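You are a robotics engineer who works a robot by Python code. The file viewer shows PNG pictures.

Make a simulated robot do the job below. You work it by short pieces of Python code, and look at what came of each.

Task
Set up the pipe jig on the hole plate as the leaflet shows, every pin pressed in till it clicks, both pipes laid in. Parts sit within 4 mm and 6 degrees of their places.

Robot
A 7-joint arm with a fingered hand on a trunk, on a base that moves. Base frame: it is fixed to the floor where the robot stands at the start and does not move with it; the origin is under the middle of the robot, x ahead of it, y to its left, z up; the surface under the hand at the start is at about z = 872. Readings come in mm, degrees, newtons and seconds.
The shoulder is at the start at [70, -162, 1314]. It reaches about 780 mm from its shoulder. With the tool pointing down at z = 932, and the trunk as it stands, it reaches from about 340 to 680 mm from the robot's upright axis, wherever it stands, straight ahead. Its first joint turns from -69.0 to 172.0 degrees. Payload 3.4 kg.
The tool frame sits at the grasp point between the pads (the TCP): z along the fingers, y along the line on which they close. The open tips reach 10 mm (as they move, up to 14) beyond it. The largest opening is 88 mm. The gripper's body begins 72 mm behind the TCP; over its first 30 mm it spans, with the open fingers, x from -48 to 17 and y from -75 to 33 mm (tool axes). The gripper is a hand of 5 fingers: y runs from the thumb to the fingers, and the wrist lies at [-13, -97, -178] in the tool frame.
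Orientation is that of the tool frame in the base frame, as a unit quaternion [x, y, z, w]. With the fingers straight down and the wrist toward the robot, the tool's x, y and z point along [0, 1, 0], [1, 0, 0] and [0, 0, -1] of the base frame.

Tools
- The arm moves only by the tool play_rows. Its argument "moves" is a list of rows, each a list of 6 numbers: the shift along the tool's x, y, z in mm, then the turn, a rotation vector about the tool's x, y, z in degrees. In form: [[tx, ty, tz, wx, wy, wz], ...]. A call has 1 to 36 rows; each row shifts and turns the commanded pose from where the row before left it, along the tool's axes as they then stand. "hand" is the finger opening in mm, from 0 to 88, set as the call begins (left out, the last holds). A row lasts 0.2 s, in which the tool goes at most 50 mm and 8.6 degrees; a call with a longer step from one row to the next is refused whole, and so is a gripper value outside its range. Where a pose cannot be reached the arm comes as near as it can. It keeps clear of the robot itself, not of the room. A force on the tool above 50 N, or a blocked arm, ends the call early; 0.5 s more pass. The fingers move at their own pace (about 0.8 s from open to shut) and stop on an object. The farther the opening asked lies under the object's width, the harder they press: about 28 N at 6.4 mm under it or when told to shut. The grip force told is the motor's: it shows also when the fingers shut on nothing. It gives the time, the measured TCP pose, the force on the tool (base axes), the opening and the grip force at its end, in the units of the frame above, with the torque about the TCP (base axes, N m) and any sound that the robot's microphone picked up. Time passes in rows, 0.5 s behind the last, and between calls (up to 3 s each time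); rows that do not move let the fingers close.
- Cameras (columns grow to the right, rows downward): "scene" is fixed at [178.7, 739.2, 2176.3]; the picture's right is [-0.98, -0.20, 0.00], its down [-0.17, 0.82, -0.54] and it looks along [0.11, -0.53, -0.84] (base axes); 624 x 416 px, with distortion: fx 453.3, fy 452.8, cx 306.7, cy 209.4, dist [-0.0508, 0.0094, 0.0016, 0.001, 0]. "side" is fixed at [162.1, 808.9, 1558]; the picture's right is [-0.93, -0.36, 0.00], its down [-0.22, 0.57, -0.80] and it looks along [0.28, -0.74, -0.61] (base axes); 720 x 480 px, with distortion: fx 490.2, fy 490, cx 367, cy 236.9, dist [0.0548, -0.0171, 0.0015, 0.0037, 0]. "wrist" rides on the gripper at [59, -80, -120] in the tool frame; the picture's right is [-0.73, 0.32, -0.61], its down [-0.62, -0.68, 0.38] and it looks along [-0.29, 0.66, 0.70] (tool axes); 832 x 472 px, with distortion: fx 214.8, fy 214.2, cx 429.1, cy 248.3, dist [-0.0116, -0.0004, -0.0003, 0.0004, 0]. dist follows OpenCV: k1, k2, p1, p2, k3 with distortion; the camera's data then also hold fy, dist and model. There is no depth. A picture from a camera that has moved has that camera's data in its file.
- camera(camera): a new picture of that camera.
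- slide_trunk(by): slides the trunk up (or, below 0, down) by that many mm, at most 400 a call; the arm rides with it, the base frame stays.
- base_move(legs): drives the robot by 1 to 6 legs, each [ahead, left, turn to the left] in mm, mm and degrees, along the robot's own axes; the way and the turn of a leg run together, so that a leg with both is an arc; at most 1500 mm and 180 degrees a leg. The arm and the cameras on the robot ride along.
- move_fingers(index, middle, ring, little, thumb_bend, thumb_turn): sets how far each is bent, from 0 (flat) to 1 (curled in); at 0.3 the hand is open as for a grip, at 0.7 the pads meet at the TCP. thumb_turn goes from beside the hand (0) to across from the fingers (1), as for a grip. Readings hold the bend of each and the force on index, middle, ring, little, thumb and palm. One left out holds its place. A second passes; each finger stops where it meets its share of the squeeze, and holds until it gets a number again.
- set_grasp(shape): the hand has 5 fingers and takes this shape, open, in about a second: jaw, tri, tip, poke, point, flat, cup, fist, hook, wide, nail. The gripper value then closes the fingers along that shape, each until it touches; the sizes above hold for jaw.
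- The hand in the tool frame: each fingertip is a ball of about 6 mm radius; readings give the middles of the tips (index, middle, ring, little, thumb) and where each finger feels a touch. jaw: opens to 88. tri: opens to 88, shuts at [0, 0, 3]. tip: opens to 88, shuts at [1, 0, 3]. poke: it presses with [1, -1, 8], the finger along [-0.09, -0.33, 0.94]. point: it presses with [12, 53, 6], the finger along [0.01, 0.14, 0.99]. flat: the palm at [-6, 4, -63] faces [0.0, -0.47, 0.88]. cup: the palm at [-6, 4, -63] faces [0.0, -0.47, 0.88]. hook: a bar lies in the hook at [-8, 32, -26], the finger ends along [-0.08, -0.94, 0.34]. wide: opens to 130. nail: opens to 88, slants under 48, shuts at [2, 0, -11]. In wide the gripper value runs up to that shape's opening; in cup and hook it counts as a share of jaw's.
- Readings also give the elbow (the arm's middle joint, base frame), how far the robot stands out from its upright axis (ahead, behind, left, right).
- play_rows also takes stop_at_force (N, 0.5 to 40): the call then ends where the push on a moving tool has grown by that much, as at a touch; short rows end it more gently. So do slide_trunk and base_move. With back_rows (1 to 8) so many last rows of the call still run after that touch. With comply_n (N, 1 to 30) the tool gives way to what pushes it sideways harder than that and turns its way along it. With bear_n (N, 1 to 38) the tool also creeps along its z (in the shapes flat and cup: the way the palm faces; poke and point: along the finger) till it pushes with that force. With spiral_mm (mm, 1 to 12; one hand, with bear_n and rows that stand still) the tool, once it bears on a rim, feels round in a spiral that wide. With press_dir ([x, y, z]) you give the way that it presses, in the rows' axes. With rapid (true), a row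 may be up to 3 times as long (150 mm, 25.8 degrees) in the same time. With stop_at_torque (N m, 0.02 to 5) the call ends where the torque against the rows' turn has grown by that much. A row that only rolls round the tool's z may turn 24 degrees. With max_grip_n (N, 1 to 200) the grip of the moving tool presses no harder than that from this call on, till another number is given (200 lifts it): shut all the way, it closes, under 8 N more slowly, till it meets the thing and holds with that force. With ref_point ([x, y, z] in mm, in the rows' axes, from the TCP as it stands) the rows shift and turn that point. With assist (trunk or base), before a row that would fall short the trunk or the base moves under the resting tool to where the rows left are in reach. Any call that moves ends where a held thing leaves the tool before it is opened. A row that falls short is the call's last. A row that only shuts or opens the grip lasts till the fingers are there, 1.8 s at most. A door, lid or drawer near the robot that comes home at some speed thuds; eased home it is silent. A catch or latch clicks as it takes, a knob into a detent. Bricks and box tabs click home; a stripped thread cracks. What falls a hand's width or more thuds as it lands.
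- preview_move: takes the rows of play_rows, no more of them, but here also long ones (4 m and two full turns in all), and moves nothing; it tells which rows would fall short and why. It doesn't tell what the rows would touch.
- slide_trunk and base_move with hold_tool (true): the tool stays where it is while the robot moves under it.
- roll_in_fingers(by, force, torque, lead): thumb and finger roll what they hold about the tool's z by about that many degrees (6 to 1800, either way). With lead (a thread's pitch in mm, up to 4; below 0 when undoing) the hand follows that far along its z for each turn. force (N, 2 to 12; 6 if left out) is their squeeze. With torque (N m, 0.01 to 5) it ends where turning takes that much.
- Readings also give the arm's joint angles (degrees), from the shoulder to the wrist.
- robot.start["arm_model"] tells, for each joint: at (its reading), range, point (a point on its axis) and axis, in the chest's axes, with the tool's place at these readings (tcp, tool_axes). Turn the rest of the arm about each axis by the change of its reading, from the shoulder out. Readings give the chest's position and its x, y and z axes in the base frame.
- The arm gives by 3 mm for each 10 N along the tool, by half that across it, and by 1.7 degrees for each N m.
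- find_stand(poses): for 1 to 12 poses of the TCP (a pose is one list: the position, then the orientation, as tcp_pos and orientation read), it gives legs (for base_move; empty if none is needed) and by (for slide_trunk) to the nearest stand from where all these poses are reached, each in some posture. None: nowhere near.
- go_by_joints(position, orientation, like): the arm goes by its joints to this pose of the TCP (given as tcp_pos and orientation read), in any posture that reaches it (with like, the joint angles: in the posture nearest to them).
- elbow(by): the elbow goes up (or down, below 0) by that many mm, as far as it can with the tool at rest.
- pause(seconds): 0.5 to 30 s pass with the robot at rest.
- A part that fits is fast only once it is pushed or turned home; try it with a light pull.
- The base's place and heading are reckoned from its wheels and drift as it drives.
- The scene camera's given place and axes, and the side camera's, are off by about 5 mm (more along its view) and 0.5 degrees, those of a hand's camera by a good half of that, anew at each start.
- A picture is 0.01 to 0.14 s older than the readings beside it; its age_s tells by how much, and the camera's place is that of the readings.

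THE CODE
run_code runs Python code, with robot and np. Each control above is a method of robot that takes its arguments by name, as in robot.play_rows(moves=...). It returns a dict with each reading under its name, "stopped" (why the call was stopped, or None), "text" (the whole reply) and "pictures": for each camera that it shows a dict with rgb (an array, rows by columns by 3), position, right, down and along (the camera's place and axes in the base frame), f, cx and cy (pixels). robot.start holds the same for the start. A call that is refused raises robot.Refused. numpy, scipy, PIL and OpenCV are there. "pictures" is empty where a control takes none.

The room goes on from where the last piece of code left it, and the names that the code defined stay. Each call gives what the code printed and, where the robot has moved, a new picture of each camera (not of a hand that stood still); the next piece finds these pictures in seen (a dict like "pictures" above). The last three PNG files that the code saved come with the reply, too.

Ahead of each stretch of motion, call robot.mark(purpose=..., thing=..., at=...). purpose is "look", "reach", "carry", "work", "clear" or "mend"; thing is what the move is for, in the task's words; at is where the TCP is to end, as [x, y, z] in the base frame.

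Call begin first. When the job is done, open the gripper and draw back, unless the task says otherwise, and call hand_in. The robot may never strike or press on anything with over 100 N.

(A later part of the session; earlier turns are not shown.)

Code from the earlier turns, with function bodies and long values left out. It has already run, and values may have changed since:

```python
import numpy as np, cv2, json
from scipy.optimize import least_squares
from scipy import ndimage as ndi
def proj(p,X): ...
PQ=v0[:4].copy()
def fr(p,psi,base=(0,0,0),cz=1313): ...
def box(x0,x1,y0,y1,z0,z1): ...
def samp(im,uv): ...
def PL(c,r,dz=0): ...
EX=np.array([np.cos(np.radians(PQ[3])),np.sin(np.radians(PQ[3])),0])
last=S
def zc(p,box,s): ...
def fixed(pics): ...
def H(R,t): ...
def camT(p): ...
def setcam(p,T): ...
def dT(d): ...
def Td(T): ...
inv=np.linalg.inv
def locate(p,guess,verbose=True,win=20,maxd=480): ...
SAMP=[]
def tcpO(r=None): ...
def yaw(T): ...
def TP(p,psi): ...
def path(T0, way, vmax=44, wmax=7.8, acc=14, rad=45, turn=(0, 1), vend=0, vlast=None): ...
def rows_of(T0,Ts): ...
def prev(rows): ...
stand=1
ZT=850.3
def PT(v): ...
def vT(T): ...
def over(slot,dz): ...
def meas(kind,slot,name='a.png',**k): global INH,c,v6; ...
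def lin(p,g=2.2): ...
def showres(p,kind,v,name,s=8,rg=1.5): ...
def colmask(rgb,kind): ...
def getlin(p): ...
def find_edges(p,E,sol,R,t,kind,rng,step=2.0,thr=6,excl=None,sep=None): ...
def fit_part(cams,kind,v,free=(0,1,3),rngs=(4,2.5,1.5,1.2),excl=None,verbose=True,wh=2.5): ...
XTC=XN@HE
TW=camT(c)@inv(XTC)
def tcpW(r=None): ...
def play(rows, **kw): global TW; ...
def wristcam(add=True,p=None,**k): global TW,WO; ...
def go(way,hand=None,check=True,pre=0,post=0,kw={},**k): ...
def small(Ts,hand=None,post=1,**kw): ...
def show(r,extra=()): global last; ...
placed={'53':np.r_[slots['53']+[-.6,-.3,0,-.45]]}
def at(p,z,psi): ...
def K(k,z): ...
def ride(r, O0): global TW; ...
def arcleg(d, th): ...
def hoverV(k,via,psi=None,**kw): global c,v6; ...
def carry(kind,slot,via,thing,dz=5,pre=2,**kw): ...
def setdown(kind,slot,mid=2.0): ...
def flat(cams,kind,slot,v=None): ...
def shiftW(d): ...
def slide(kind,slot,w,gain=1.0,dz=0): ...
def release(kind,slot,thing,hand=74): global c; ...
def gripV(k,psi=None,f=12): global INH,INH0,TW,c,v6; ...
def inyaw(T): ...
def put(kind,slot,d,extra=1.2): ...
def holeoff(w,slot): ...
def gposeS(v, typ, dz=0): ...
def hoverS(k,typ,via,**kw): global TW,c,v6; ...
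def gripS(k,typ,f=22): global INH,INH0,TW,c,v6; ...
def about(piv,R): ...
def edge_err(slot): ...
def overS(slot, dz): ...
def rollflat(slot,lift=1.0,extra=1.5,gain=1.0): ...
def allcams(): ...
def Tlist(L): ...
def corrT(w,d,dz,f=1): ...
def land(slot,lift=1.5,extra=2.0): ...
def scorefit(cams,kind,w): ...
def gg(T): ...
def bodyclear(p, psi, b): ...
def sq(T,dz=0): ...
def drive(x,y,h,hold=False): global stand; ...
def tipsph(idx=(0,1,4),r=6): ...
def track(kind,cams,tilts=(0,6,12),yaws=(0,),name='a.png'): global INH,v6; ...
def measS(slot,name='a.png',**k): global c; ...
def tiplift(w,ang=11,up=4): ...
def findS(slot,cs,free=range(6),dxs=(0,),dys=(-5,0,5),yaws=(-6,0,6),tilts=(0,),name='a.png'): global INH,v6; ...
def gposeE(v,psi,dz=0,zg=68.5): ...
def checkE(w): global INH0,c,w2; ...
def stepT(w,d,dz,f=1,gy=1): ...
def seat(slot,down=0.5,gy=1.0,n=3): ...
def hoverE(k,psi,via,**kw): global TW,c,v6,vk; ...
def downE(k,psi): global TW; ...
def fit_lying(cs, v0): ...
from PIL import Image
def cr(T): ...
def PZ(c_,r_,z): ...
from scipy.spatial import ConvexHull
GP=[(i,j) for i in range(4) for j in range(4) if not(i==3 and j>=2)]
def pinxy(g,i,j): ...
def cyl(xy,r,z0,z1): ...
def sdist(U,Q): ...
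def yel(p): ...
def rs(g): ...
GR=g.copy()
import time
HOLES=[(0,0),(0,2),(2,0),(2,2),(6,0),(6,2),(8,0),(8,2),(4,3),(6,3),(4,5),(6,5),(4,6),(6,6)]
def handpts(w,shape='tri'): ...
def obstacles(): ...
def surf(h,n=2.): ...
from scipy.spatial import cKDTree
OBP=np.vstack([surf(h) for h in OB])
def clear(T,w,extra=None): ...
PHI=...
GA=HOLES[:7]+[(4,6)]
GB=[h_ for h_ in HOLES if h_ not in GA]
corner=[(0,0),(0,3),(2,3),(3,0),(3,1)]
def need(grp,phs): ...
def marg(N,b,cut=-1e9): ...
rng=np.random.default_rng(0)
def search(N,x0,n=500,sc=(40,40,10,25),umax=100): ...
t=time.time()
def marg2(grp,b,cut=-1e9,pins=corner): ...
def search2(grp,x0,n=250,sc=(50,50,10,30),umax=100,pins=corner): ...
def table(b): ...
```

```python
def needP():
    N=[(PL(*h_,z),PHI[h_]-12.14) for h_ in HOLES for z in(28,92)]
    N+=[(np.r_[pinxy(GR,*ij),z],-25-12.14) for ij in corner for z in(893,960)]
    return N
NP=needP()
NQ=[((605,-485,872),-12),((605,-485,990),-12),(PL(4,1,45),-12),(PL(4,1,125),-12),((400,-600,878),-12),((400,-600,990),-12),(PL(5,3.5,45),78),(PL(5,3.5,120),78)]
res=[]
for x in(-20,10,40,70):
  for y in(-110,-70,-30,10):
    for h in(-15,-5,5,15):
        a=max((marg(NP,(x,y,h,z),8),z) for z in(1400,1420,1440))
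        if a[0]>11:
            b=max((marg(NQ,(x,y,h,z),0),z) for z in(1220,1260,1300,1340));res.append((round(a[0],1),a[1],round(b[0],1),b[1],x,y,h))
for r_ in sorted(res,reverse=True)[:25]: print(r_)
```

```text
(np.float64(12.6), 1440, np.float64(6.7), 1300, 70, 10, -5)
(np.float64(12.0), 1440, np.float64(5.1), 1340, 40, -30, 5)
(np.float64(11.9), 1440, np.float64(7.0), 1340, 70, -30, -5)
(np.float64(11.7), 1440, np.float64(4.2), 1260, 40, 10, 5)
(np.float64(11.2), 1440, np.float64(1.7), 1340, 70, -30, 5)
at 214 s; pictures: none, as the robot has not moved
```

```python
robot.mark(purpose='clear',thing='end stop',at=[422,-354,1070])
r=robot.slide_trunk(by=119);ride(r,None)
robot.mark(purpose='reach',thing='pin',at=[296,-509,893])
drive(55,-10,0)
print(TW[:3,3],yaw(TW),last['trunk travel left (down, up)'],last['elbow'])
```

```text
stopped None; time 215.7; tcp_pos [418.3, -363.5, 1070.2]; force [0.1, 0.2, 0.0]; torque [-0.01, -0.01, -0.03]; grip_width 72.5; finger_force 0.0; finger forces [0.0, 0.0, 0.1, 0.1, 0.0, 0.1]; joint angles [12.8, 91.6, -81.2, 52.7, 26.0, 17.4, 102.2]; robot x, y, heading [-119.3, 161.4, 28.0]; cz 1442.1
stopped None; time 218.1; tcp_pos [298.9, -721.3, 1070.0]; force [0.7, 1.1, -0.1]; torque [0.01, 0.02, 0.0]; grip_width 72.5; finger_force 0.0; finger forces [0.0, 0.1, 0.1, 0.0, 0.1, 0.0]; joint angles [12.8, 91.6, -81.2, 52.7, 26.0, 17.5, 102.3]; robot x, y, heading [58.3, -11.2, 1.2]; cz 1441.3
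[ 310.93 -714.31 1069.74] -37.8584301572996 [-927.0, 13.0] [141.3, -479.9, 1423.7]
at 218 s; pictures: scene, wrist, side
```

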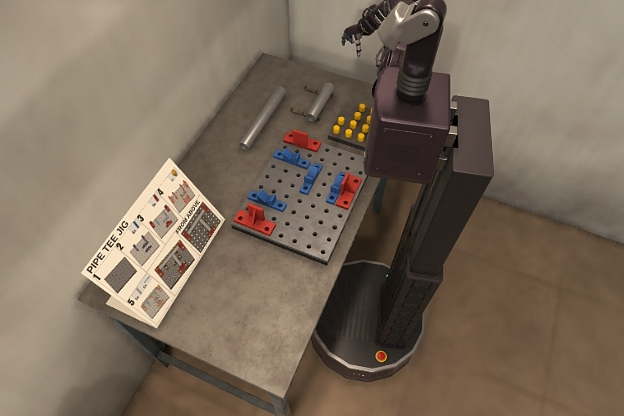

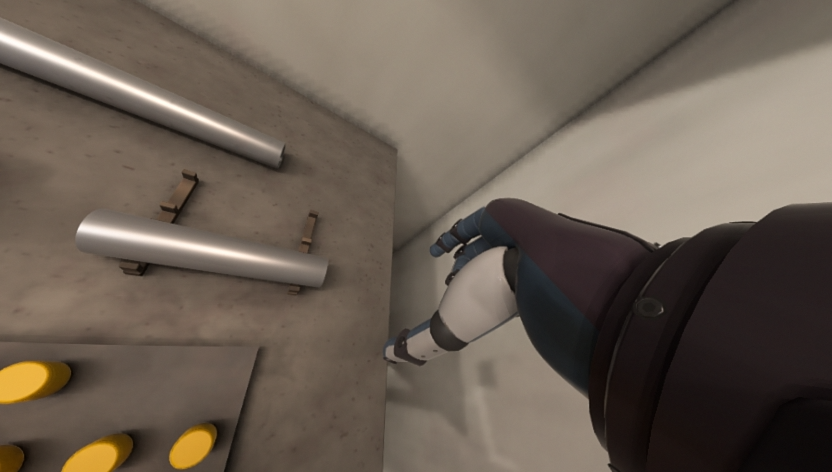

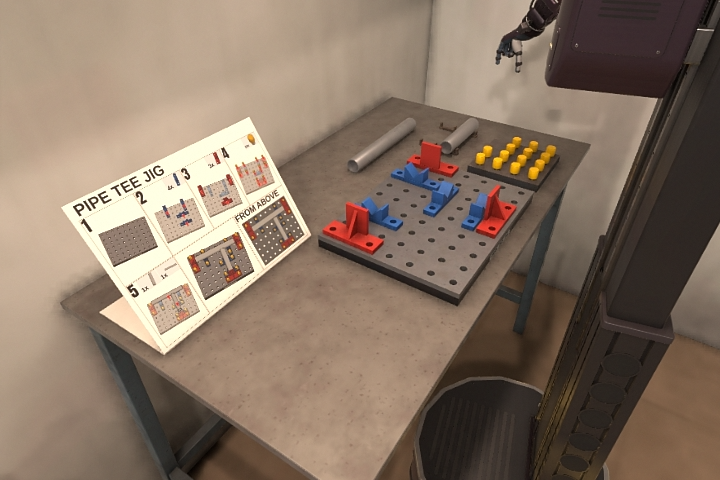

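```python
cP=setcam(seen['wrist'],TW@XTC);TWP=TW.copy()
cir=np.c_[np.cos(np.linspace(0,2*np.pi,72,endpoint=False)),np.sin(np.linspace(0,2*np.pi,72,endpoint=False))]
def cylT(T,r,z0,z1): 
    P=np.vstack([np.c_[r*cir,np.full(len(cir),z)] for z in(z0,z1)]);return P@T[:3,:3].T+T[:3,3]
def yelf(p):
    if 'yel' not in p:
        l=getlin(p);p['yel']=(np.minimum(l[...,0],l[...,1]*1.9)-l[...,2]*1.6)[...,None].astype(np.float32);p['ym']=colmask(p['rgb'],'P').astype(np.float32)[...,None]
    return p['yel'],p['ym']
def sil_edges(p,U,rng,step=1.5,excl=None):
    h=ConvexHull(U);V=U[h.vertices];V=np.vstack([V,V[:1]]);s=np.r_[0,np.cumsum(np.linalg.norm(np.diff(V,axis=0),axis=1))]
    t=np.arange(0,s[-1],step);f=lambda t:np.c_[np.interp(t%s[-1],s,V[:,0]),np.interp(t%s[-1],s,V[:,1])]
    uv=f(t);tv=f(t+1)-f(t-1);tv/=np.linalg.norm(tv,axis=1)[:,None];nv=np.c_[tv[:,1],-tv[:,0]]
    nv*=np.sign(((uv-U.mean(0))*nv).sum(1))[:,None]
    Y,M=yelf(p);ss=np.arange(-rng,rng+.01,.125);Q=uv[:,None]+nv[:,None]*ss[None,:,None]
    G=ndi.gaussian_filter1d((samp(Y,Q-nv[:,None]*.7)-samp(Y,Q+nv[:,None]*.7))[...,0],3,axis=1,mode='nearest')
    ok_=(samp(M,Q-nv[:,None]*1.5)[...,0]>.5)&(samp(M,Q+nv[:,None]*3.)[...,0]<.5)
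    pk=(G[:,1:-1]>G[:,:-2])&(G[:,1:-1]>=G[:,2:])&(G[:,1:-1]>2)&ok_[:,1:-1]
    sc=np.where(pk,np.sqrt(np.abs(G[:,1:-1]))*np.exp(-.5*(ss[1:-1]/(rng*.7))**2),0);k=sc.argmax(1)+1
    m=uv+nv*ss[k][:,None];hh,ww=Y.shape[:2]
    ok=(sc.max(1)>0)&(m[:,0]>4)&(m[:,0]<ww-5)&(m[:,1]>4)&(m[:,1]<hh-5)
    if excl is not None: ok&=samp(excl.astype(np.float32)[...,None],m)[:,0]<.1
    return m[ok]
PD=np.array([12.3,25.])  # head radius, height
def fitcyls(p,mk,x0,rngs=(10,6,3,2),excl=None,prior=None,verbose=True):
    # mk(x) gives a list of point clouds (convex yellow bodies) in world axes
    x=np.array(x0,float)
    for rg in rngs:
        F=[sil_edges(p,proj(p,P),rg,excl=excl) for P in mk(x)];fs=max(.35,rg/5)
        def r(x):
            e=np.concatenate([sdist(proj(p,P),m) for P,m in zip(mk(x),F) if len(m)])
            e=np.sign(e)*fs*np.sqrt(np.log1p((e/fs)**2))
            return e if prior is None else np.r_[e,(x-x0)*prior]
        s=least_squares(r,x,diff_step=None,x_scale=1.);x=s.x
    if verbose: print('fit',x,'n',[len(f) for f in F],'mad %.2f'%np.median(np.abs(s.fun)))
    return x,F,s
def heads(ijs,d=(0,0,0),pd=None):
    pd=PD if pd is None else pd
    return [cylT(H(np.eye(3),np.r_[pinxy(GR,*ij),903.3]+d),pd[0],-pd[1],0) for ij in ijs]
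def showc(p,Ps,F=None,name='a.png',size=900,m=20):
    U=np.vstack([proj(p,P) for P in Ps]);h,w=p['rgb'].shape[:2]
    x0,y0=np.clip(U.min(0)-m,0,[w-20,h-20]).astype(int);x1,y1=np.clip(U.max(0)+m,20,[w,h]).astype(int);s=size/max(x1-x0,y1-y0)
    im=cv2.resize(np.ascontiguousarray(p['rgb'][y0:y1,x0:x1]),None,fx=s,fy=s,interpolation=cv2.INTER_CUBIC)
    f=lambda u:(int(round((u[0]-x0+.5)*s-.5)),int(round((u[1]-y0+.5)*s-.5)))
    for u in U[::2]: cv2.circle(im,f(u),1,(0,255,0),-1)
    for m_ in (F or []):
        for u in m_: cv2.circle(im,f(u),1,(255,0,255),-1)
    if name: Image.fromarray(im).save(name)
    return im
ijs=[(3,1),(2,2),(2,3)]
x,F,s=fitcyls(cP,lambda x:heads(ijs,x),[0,0,0],rngs=(16,10,6,3,2))
showc(cP,heads(ijs,x),F)
```

```text
fit [ 6.31  3.53 -5.68] n [70, 76, 83] mad 0.33
at 218 s; pictures: a.png
```

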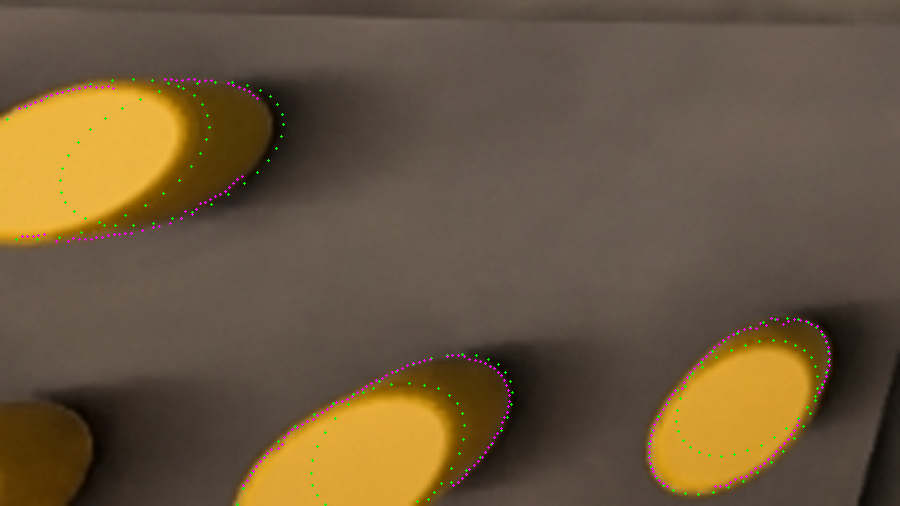

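```python
TW=shiftW([-5,-3,2])
r=robot.set_grasp(shape='tri');show(r)
Th=TP(np.r_[pinxy(GR,3,0),926],-32)
robot.mark(purpose='reach',thing='pin',at=np.r_[pinxy(GR,3,0),897].round().tolist())
go([Th[:3,3]+[0,-10,45],Th],hand=38)
c=wristcam(win=26);print(TW[:3,3],yaw(TW),last['fingertips'],last['elbow'])
ijs=[(3,0),(3,1),(2,0)]
x,F,s=fitcyls(c,lambda x:heads(ijs,x[:3],x[3:]),[0,0,0,*PD],rngs=(10,6,3,2))
showc(c,heads(ijs,x[:3],x[3:]),F)
```

```text
stopped None; time 219.0; tcp_pos [300.4, -720.1, 1072.5]; force [0.3, -0.1, -0.7]; torque [0.01, -0.01, 0.0]; grip_width 80.8; finger_force 0.0; finger forces [0.1, 0.0, 0.0, 0.1, 0.1, 0.0]; joint angles [12.8, 91.7, -81.2, 52.9, 26.0, 17.4, 102.2]; cz 1441.0
stopped None; time 222.4; tcp_pos [304.5, -462.4, 923.8]; force [0.3, 0.5, -0.5]; torque [0.0, 0.0, -0.04]; grip_width 37.0; finger_force 0.1; finger forces [0.0, 0.1, 0.0, 0.0, 0.0, 0.0]; joint angles [13.7, 78.4, -90.3, 95.7, 153.1, 41.6, -34.4]; cz 1442.0
  (pose from readings) [ 5.98  3.78 -2.43]
rows 11 W [ 312.26 -455.33  923.57] yaw -31.91
locate n 5 good 5 med px 0.06 vs guess [ 0.9   6.62 -2.01 -0.4   0.22  0.63] sd [0.46 0.51 0.69 0.08 0.26 0.17]
[ 312.26 -455.33  923.57] -31.91187314928195 [[7.5, 25.2, 3.4], [-7.3, 24.8, 2.7], [-20.6, -5.5, -46.0], [-31.0, -7.1, -52.1], [-0.1, -25.1, 3.4]] [157.1, -467.9, 1354.5]
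fit [ 7.37  1.29 -1.34 12.06 22.06] n [79, 11, 95] mad 0.27
at 222 s; pictures: scene, wrist, side, a.png
```

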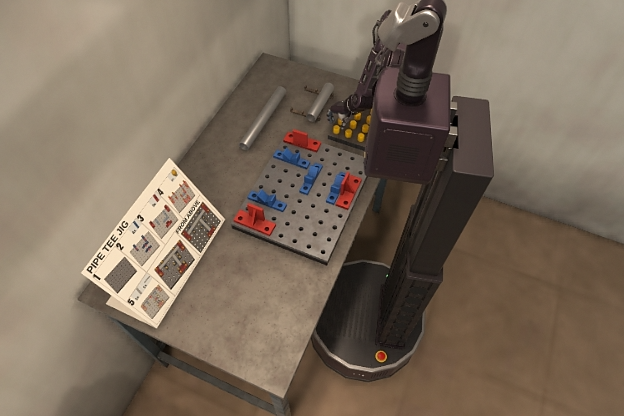

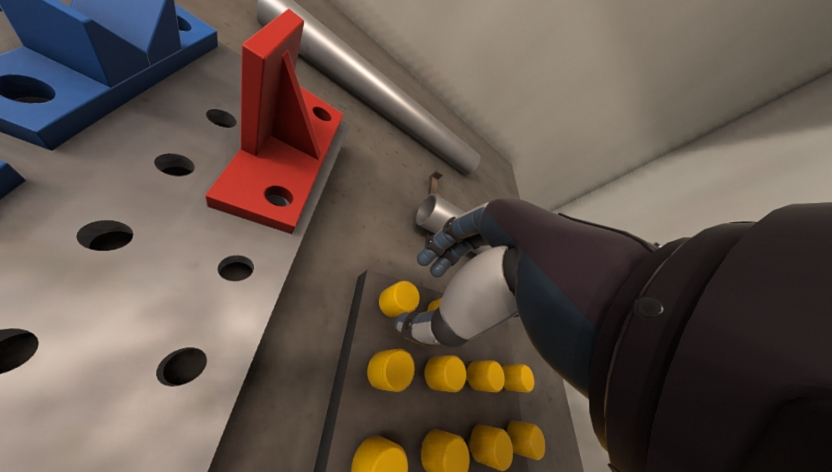

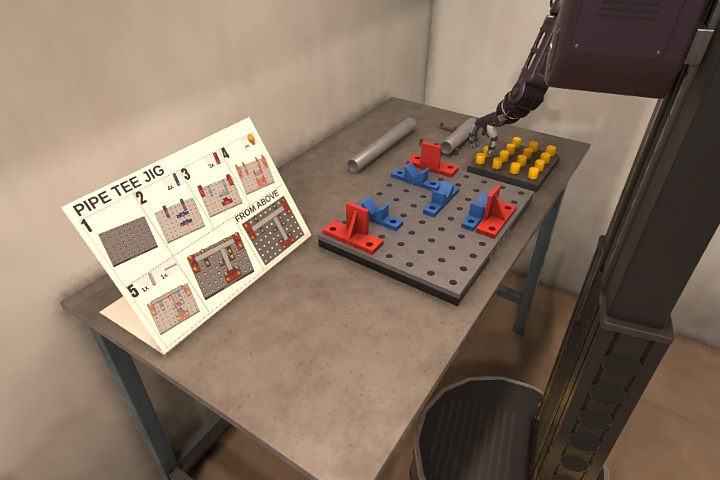

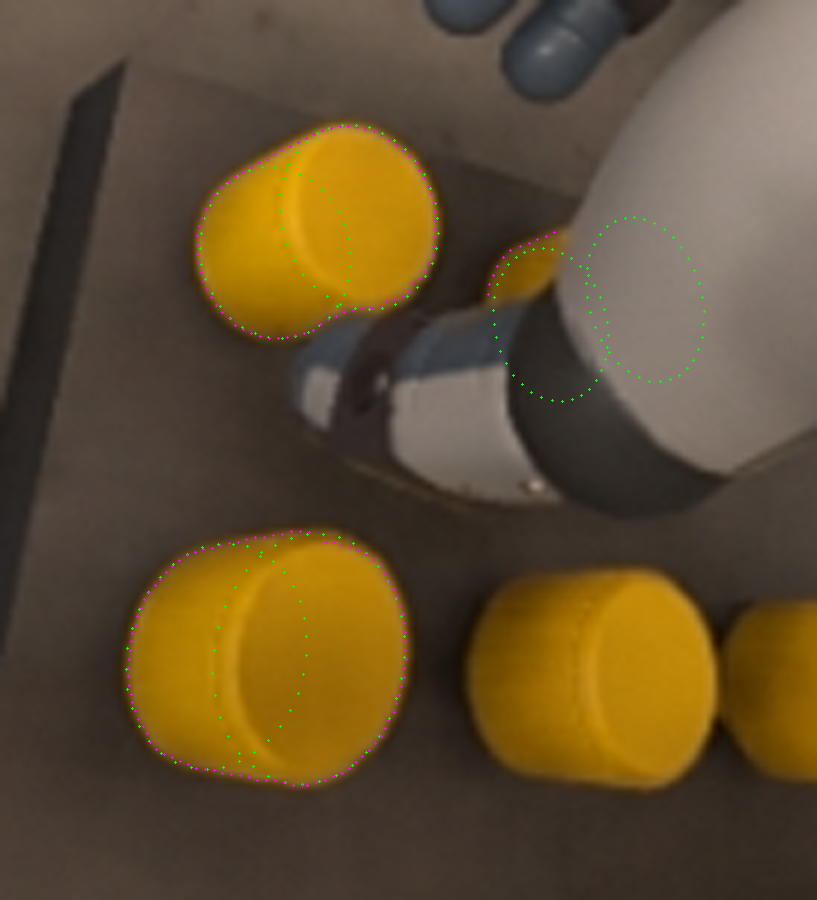

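```python
p=seen['wrist'];c=locate(p,TW@XTC,win=26);TWl=camT(c)@inv(XTC);print(TWl[:3,3],yaw(TWl),TWl[:3,2])
ijs=[(3,0),(2,0),(2,1),(2,2),(2,3),(1,0),(1,1),(1,2),(1,3)]
def mk(x):
    g=GR.copy();g[:2]+=x[:2];g[2]+=x[5];g[3:5]=50
    return [cylT(H(np.eye(3),np.r_[pinxy(g,*ij),903.3+x[2]]),x[3],-x[4],0) for ij in ijs]
x,F,s=fitcyls(c,mk,[0,0,0,*PD,0],rngs=(8,5,3,2))
showc(c,mk(x),F)
print(flat([c],'S','81',placed['81']))
```

```text
locate n 5 good 5 med px 0.05 vs guess [ 0.91  6.65 -1.99 -0.4   0.22  0.64] sd [0.46 0.51 0.69 0.08 0.26 0.17]
[ 304.35 -456.22  922.85] -32.68285820639993 [ 0. -0. -1.]
fit [-0.14  0.55 -2.88 12.29 21.75 -0.09] n [79, 95, 75, 50, 53, 59, 59, 57, 67] mad 0.18
81 flat OFF [-1.18 -1.51  0.    1.13] holes [array([-1.38, -2.48]), array([-0.98, -0.55])]
[ 419.53 -377.77  884.67  -11.01]
at 222 s; pictures: a.png
```

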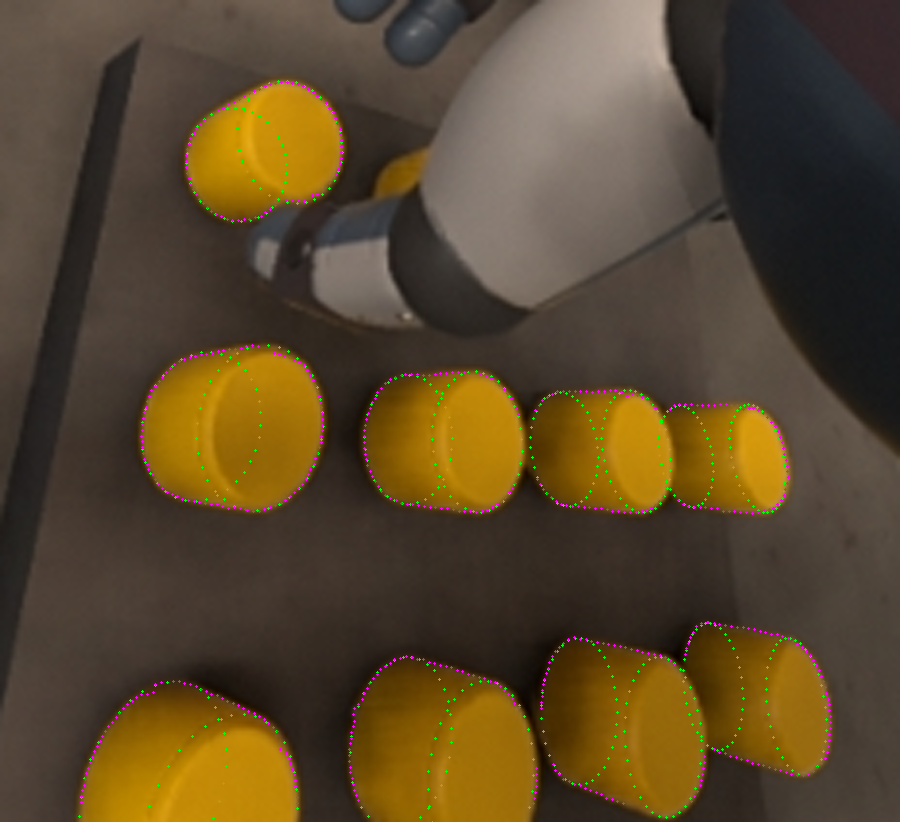

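```python
GR[:2]+=x[:2];GR[2]+=x[5];GR[3:5]=50;PD=np.array([12.3,21.8]);ZH=900.4
TW=TWl;SAMP.append((stand,camT(p),camT(c),c['cov']));WO=TW@inv(tcpO())
def heads(ijs,d=(0,0,0)): return [cylT(H(np.eye(3),np.r_[pinxy(GR,*ij),ZH]+d),PD[0],-PD[1],0) for ij in ijs]
def test(seq):
    Ts=[];T=TW
    for T1 in seq:
        Ts+=path(T,[T1],vmax=140,wmax=30,acc=400);T=T1
    f=prev(rows_of(TW,Ts));return len(Ts),f
pinT=lambda ij,f,z=895: TP(np.r_[pinxy(GR,*ij),z],f-12.14)
holeT=lambda h_,z=29,f=None: TP(PL(*h_,z),(PHI[h_] if f is None else f)-12.14)
for h_ in HOLES:
    print(h_,test([pinT((3,0),-20),pinT((3,0),-20,970),holeT(h_,100),holeT(h_)]))
for ij in GP: print(ij,test([pinT(ij,-20,960),pinT(ij,-20)])[1],end=' ')
```

```text
(0, 0) (8, None)
(0, 2) (8, None)
(2, 0) (7, None)
(2, 2) (8, None)
(6, 0) (7, None)
(6, 2) (7, None)
(8, 0) (6, None)
(8, 2) (5, 'row 3, 4, 5 (row 3: joint 5 at its end (1 is at the shoulder); short by 16.0 mm and 0.0 degrees; another posture of the arm reaches the last pose; with assist the robot looks for a place from which the rows are in reach)')
(4, 3) (6, 'row 5, 6 (row 5: joint 5 at its end (1 is at the shoulder); short by 85.0 mm and 7.0 degrees; another posture of the arm reaches the last pose; with assist the robot looks for a place from which the rows are in reach)')
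(6, 3) (5, 'row 4 (row 4: joint 5 at its end (1 is at the shoulder); short by 20.0 mm and 1.0 degrees; another posture of the arm reaches the last pose; with assist the robot looks for a place from which the rows are in reach)')
(4, 5) (6, None)
(6, 5) (6, None)
(4, 6) (7, None)
(6, 6) (6, None)
(0, 0) None (0, 1) None (0, 2) None (0, 3) None (1, 0) None (1, 1) None (1, 2) None (1, 3) None (2, 0) None (2, 1) None (2, 2) None (2, 3) None (3, 0) None (3, 1) None
at 222 s; pictures: scene, wrist, side
```

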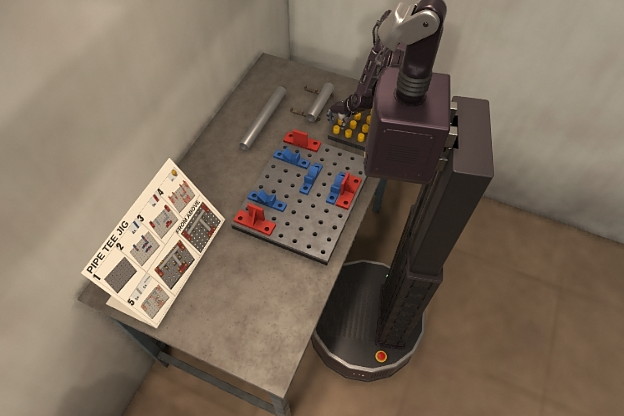

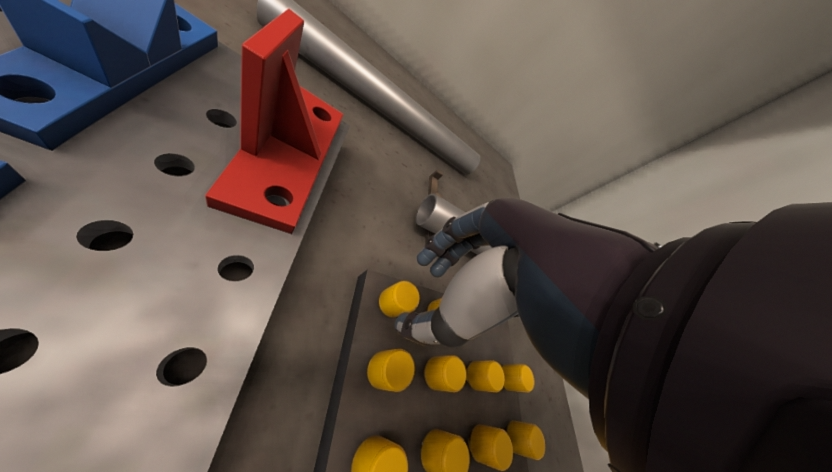

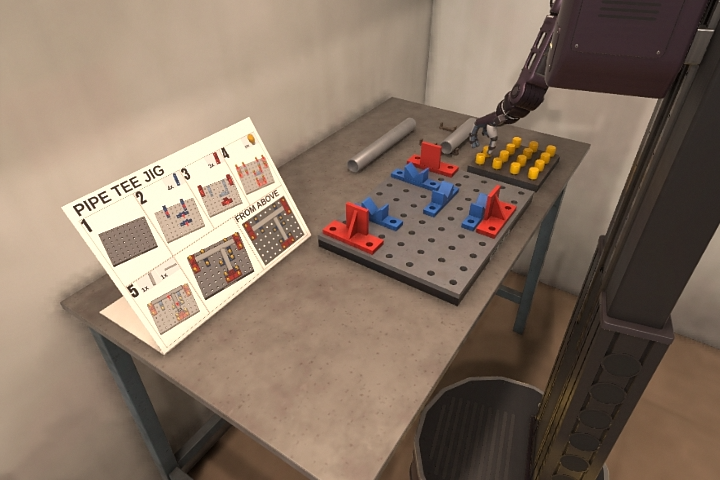

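```python
x,F,s=fitcyls(c,lambda x:heads([(3,0)],np.r_[x,0]),[0,0],rngs=(3,2))
Tg=TP(np.r_[pinxy(GR,3,0)+x,895],yaw(TW))@H(np.eye(3),[-.1,-.5,0])
go([Tg[:3,3]+[0,0,18],Tg],rad=8,acc=8)
c=wristcam();
x,F,s=fitcyls(c,lambda x:heads([(3,0)],x),[0,0,0],rngs=(4,3,2))
print('pin in tool',(inv(TW)@np.r_[pinxy(GR,3,0)+x[:2],ZH+x[2],1])[:3],last['fingertips'])
showc(c,heads([(3,0)],x),F,m=60)
```

```text
fit [ 0.09 -0.05] n [80] mad 0.18
stopped None; time 223.5; tcp_pos [304.9, -465.2, 895.7]; force [0.0, -0.6, -0.3]; torque [0.01, -0.03, -0.03]; grip_width 37.0; finger_force 0.1; finger forces [0.0, 0.0, 0.0, 0.0, 0.1, 0.0]; joint angles [16.7, 73.6, -95.2, 88.3, 150.4, 40.2, -29.8]; cz 1439.0
rows 4 W [ 305.4  -458.59  895.  ] yaw -32.68
locate n 4 good 4 med px 0.08 vs guess [0.78 0.08 0.92 0.12 0.06 0.09] sd [0.48 0.32 0.58 0.11 0.29 0.13]
fit [-0.4   1.08 -0.22] n [92] mad 0.11
pin in tool [ 0.79 -0.52 -5.18] [[7.5, 25.2, 3.4], [-7.3, 24.8, 2.7], [-20.6, -5.5, -46.0], [-31.0, -7.1, -52.1], [-0.1, -25.1, 3.4]]
at 224 s; pictures: scene, wrist, side, a.png
```

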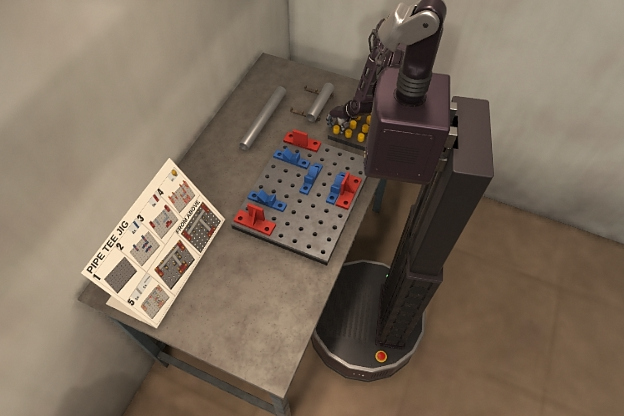

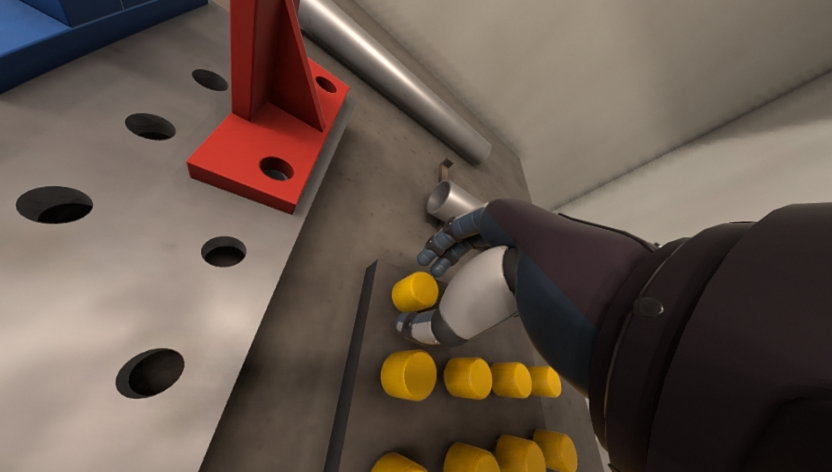

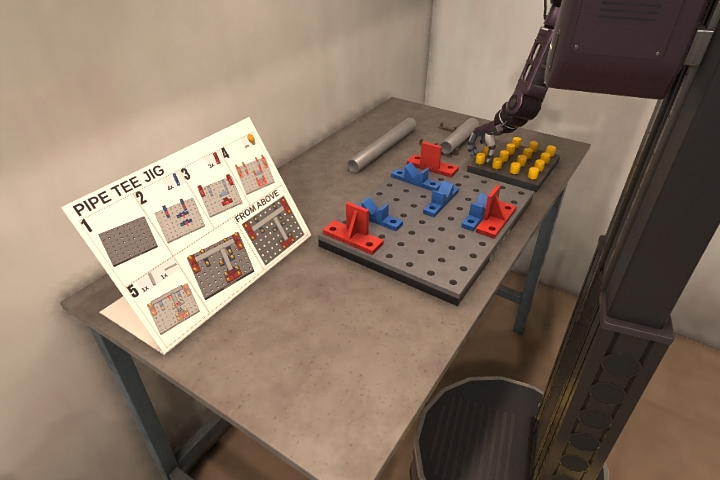

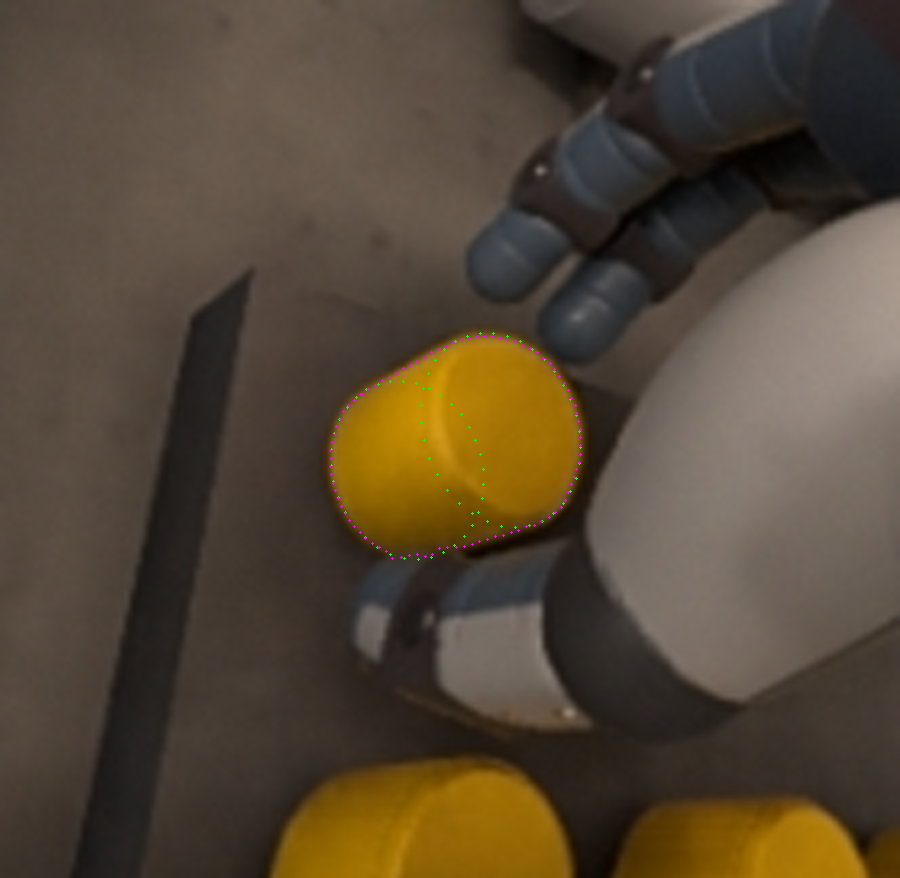

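```python
play([[.6,-.8,0,0,0,0]]+[[0]*6]*3,hand=0,max_grip_n=16)
print(last['fingertips'])
c=wristcam()
x,F,s=fitcyls(c,lambda x:heads([(3,0)],x),[0,0,0],rngs=(4,3,2))
print('pin in tool',(inv(TW)@np.r_[pinxy(GR,3,0)+x[:2],ZH+x[2],1])[:3])
showc(c,heads([(3,0)],x),F,m=60)
```

```text
stopped None; time 224.8; tcp_pos [304.5, -464.6, 895.8]; force [-0.8, 0.8, -0.8]; torque [0.04, 0.04, 0.01]; grip_width 19.6; finger_force 16.0; finger forces [4.8, 5.0, 0.1, 0.0, 10.0, 0.1]; joint angles [16.7, 73.5, -95.2, 88.4, 150.6, 40.3, -30.0]; cz 1439.0
  * mean force [-0.06, 0.09, -0.28]
  * touch [[6.1, 11.1, 2.8], [-5.2, 12.1, 2.5], None, None, [1.2, -12.7, 2.3]]
[[7.4, 15.1, 2.4], [-7.1, 15.7, 3.8], [-20.9, -6.5, -48.2], [-31.3, -6.6, -53.2], [0.4, -16.4, 2.1]]
locate n 4 good 4 med px 0.06 vs guess [-0.04 -0.32  1.5   0.15  0.14  0.08] sd [0.47 0.32 0.57 0.1  0.29 0.13]
fit [-0.06  0.41  1.16] n [66] mad 0.20
pin in tool [-0.19  0.93 -6.55]
at 225 s; pictures: scene, wrist, side, a.png
```

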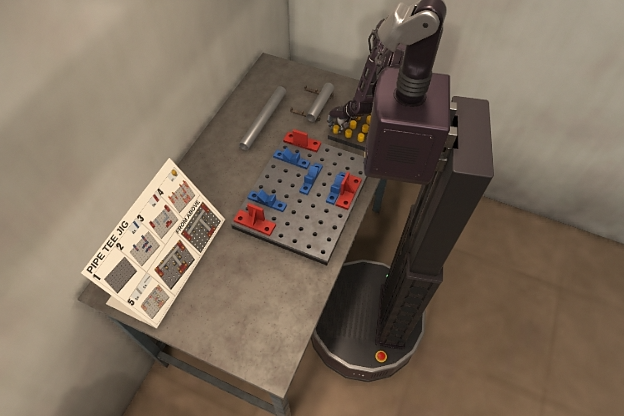

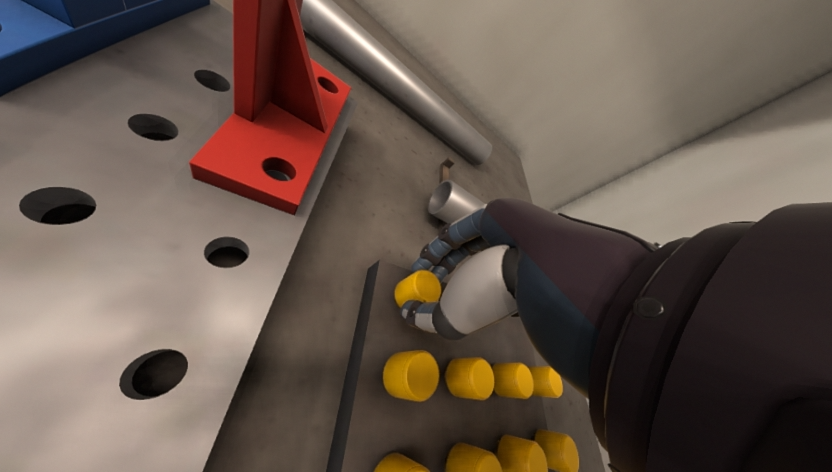

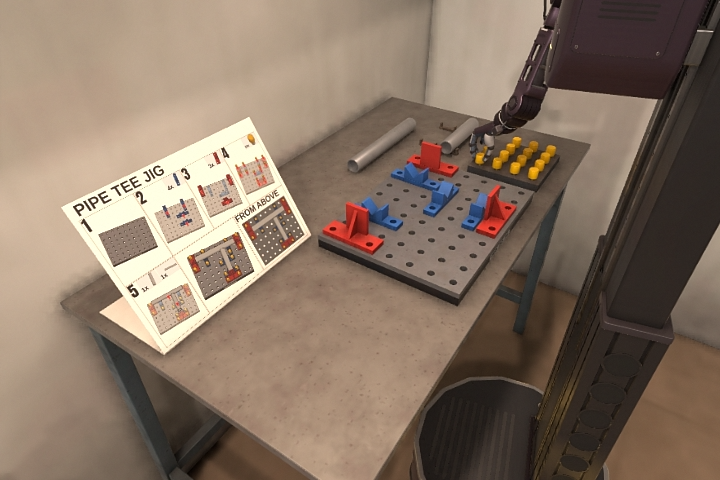

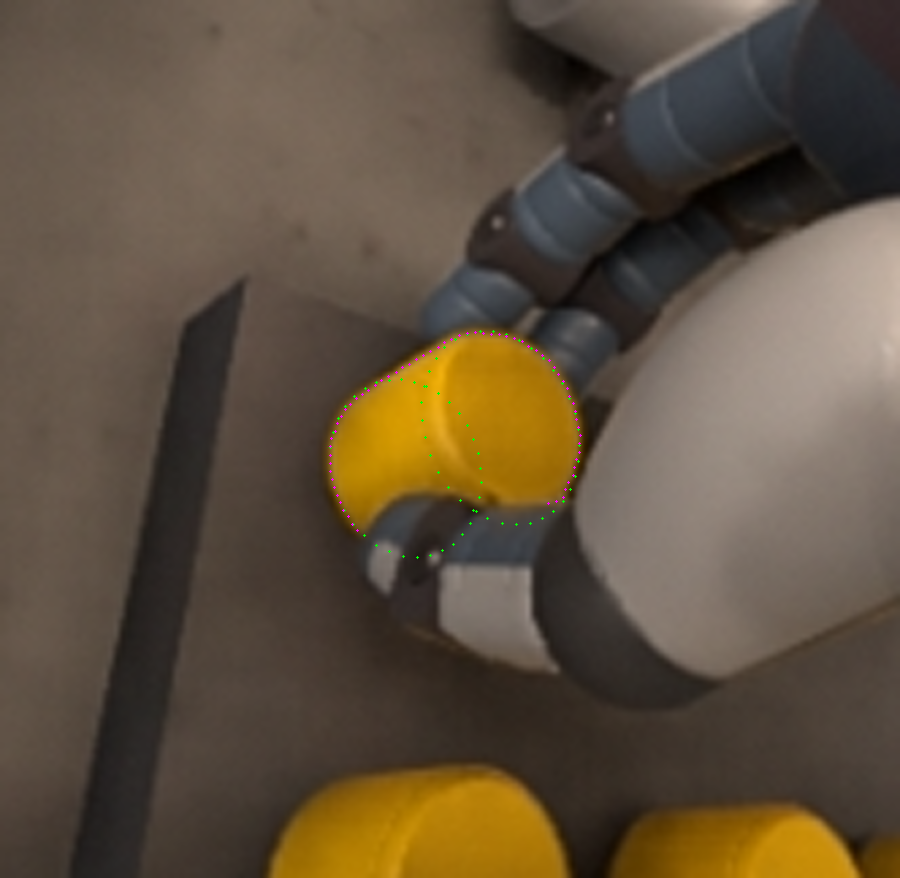

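```python
left=[ij for ij in GP if ij!=(3,0)];done=[]
def boxpts(T,a,b,c_,d,z0,z1): return surf(ConvexHull(box(a,b,c_,d,z0,z1)@T[:3,:3].T+T[:3,3]),3)
TPL=PT(np.r_[PQ[:3],-12.14]);THO=PT(np.r_[pinxy(GR,1.5,1.5),ZT,-12.14])
BASEP=np.vstack([OBP,boxpts(TPL,-180,180,-230,230,-34,0),boxpts(THO,-103,103,-103,103,0,22)])
def headpts(p): return np.vstack([np.c_[p[:2]+r_*cir[::3],np.full(24,p[2]-dz)] for r_,dz in((12.5,0),(7,0),(1,0),(12.5,6),(12.5,12),(12.5,18))])
def world(skip=()):
    return cKDTree(np.vstack([BASEP]+[headpts(np.r_[pinxy(GR,*ij),901.5]) for ij in left if ij not in skip]+[headpts(PL(*h_,36.5)) for h_ in done if h_ not in skip]))
PINL=45.
def clearance(Ts,w,pin=False,skip=(),T0=None):
    tr=world(skip);Pn=handpts(w);out=[];Pp=np.array([[0,0,z,r_] for z,r_ in((0,13),(8,13),(16,9),(PINL-20,8),(PINL-12,8),(PINL-5,6))]+[[7*a,7*b,PINL-1,1] for a,b in cir[::9]])
    T0=TW if T0 is None else T0
    for A,B in zip([T0]+Ts[:-1],Ts):
        o=[]
        for f in(.25,.5,.75,1):
            T=A@dT(Td(inv(A)@B)*f);g=lambda P:(tr.query(P[:,:3]@T[:3,:3].T+T[:3,3])[0]-P[:,3]).min()
            o.append((g(Pn),g(Pp) if pin else 99))
        out.append(np.min(o,0))
    return np.array(out)
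h_=(6,2);Tg=holeT(h_,63)
p0=TW[:3,3]
way=[p0+[0,0,68],PZ(7.2,3.2,968),Tg[:3,3]+[0,0,16],Tg]
Ts=path(TW,way,rad=30,turn=(.15,.92),acc=12);cl=clearance(Ts,22,True)
for T,k in zip(Ts,cl): print('col %.2f row %.2f z %.1f yaw %.0f'%(*cr(T),T[2,3],yaw(T)),k.round())
print(prev(rows_of(TW,Ts)))
```

```text
col 10.08 row 2.92 z 901.6 yaw -33 [10. -7.]
col 10.08 row 2.92 z 919.5 yaw -33 [13. -7.]
col 10.05 row 2.92 z 945.4 yaw -31 [23.  8.]
col 9.78 row 2.95 z 960.8 yaw -24 [43. 29.]
col 9.45 row 2.98 z 964.1 yaw -16 [56. 35.]
col 9.14 row 3.01 z 964.6 yaw -9 [62. 40.]
col 8.86 row 3.04 z 965.1 yaw -1 [64. 36.]
col 8.60 row 3.06 z 965.6 yaw 6 [57. 35.]
col 8.35 row 3.09 z 966.0 yaw 14 [55. 35.]
col 8.09 row 3.11 z 966.4 yaw 21 [50. 35.]
col 7.84 row 3.14 z 966.9 yaw 29 [50. 36.]
col 7.59 row 3.15 z 967.3 yaw 37 [48. 36.]
col 7.33 row 3.11 z 967.4 yaw 44 [48. 37.]
col 7.07 row 3.00 z 967.2 yaw 52 [48. 37.]
col 6.82 row 2.82 z 966.6 yaw 59 [49. 30.]
col 6.59 row 2.59 z 965.8 yaw 67 [41. 25.]
col 6.36 row 2.36 z 964.9 yaw 72 [35. 22.]
col 6.14 row 2.14 z 962.3 yaw 76 [30. 19.]
col 6.00 row 2.00 z 953.2 yaw 76 [19. 10.]
col 6.00 row 2.00 z 947.7 yaw 76 [15.  5.]
None
at 225 s; pictures: scene, wrist, side
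```

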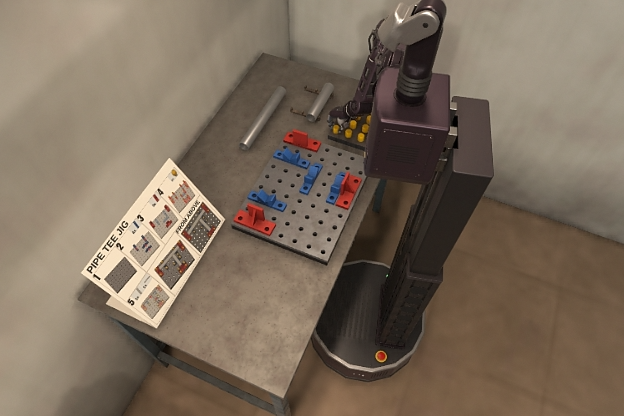

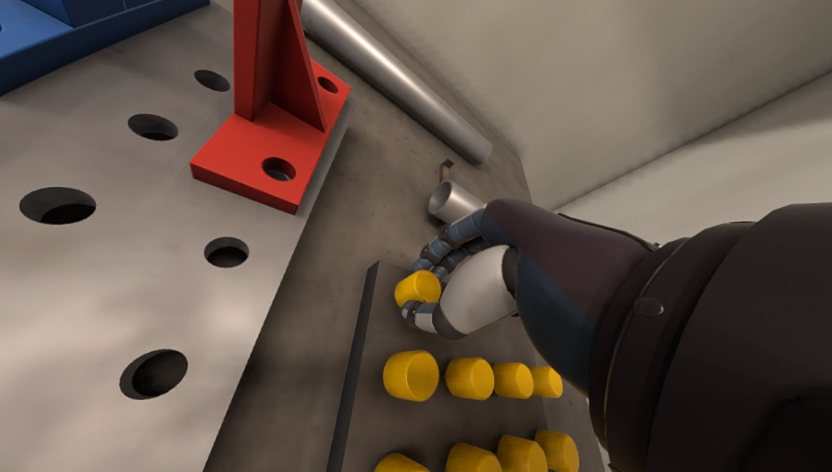

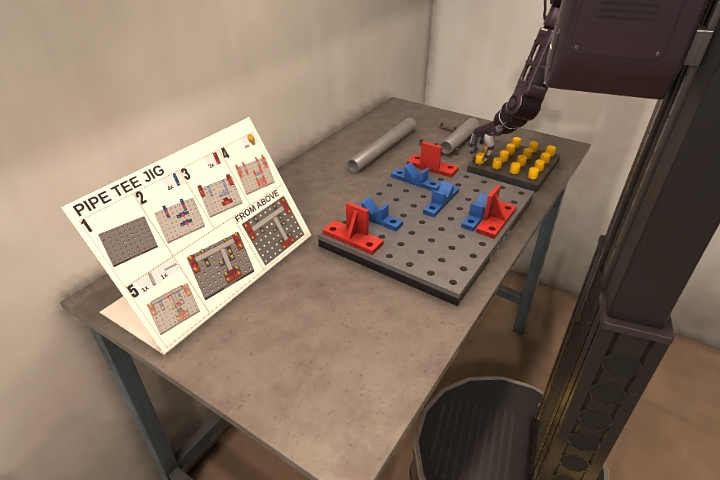

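```python
robot.mark(purpose='carry',thing='pin',at=holeT(h_)[:3,3].round().tolist())
r=play([[0,0,-d,0,0,0] for d in(3,6,9,10,10)],stop_at_force=10)
c=wristcam();print(TW[:3,3],last['fingertips'])
Image.fromarray(cv2.resize(np.ascontiguousarray(c['rgb'][250:370,340:470]),None,fx=8,fy=8,interpolation=cv2.INTER_CUBIC)).save('a.png')
p=seen['side'];u=proj(fixed(seen)[1],TW[None,:3,3])[0].astype(int)
Image.fromarray(cv2.resize(np.ascontiguousarray(p['rgb'][u[1]-20:u[1]+35,u[0]-25:u[0]+25]),None,fx=14,fy=14,interpolation=cv2.INTER_CUBIC)).save('b.png')
```

```text
stopped None; time 226.8; tcp_pos [305.2, -463.3, 933.8]; force [0.0, 0.1, -0.3]; torque [-0.03, 0.0, 0.03]; grip_width 18.0; finger_force 15.6; finger forces [6.6, 6.9, 0.0, 0.0, 13.6, 0.0]; joint angles [18.2, 80.5, -94.7, 98.1, 153.8, 41.9, -34.4]; cz 1439.0
  * touch [[6.2, 11.1, 4.1], [-5.6, 12.4, 3.3], None, None, [1.4, -11.8, 1.4]]
locate n 5 good 5 med px 0.06 vs guess [ 0.5  -0.07  0.46  0.13  0.1   0.1 ] sd [0.52 0.56 0.75 0.09 0.27 0.18]
[ 305.05 -457.65  933.  ] [[8.2, 13.7, 3.0], [-7.6, 15.5, 3.1], [-20.9, -4.6, -55.2], [-31.9, -5.8, -59.2], [0.4, -16.4, 2.1]]
at 227 s; pictures: scene, wrist, side, a.png, b.png
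```

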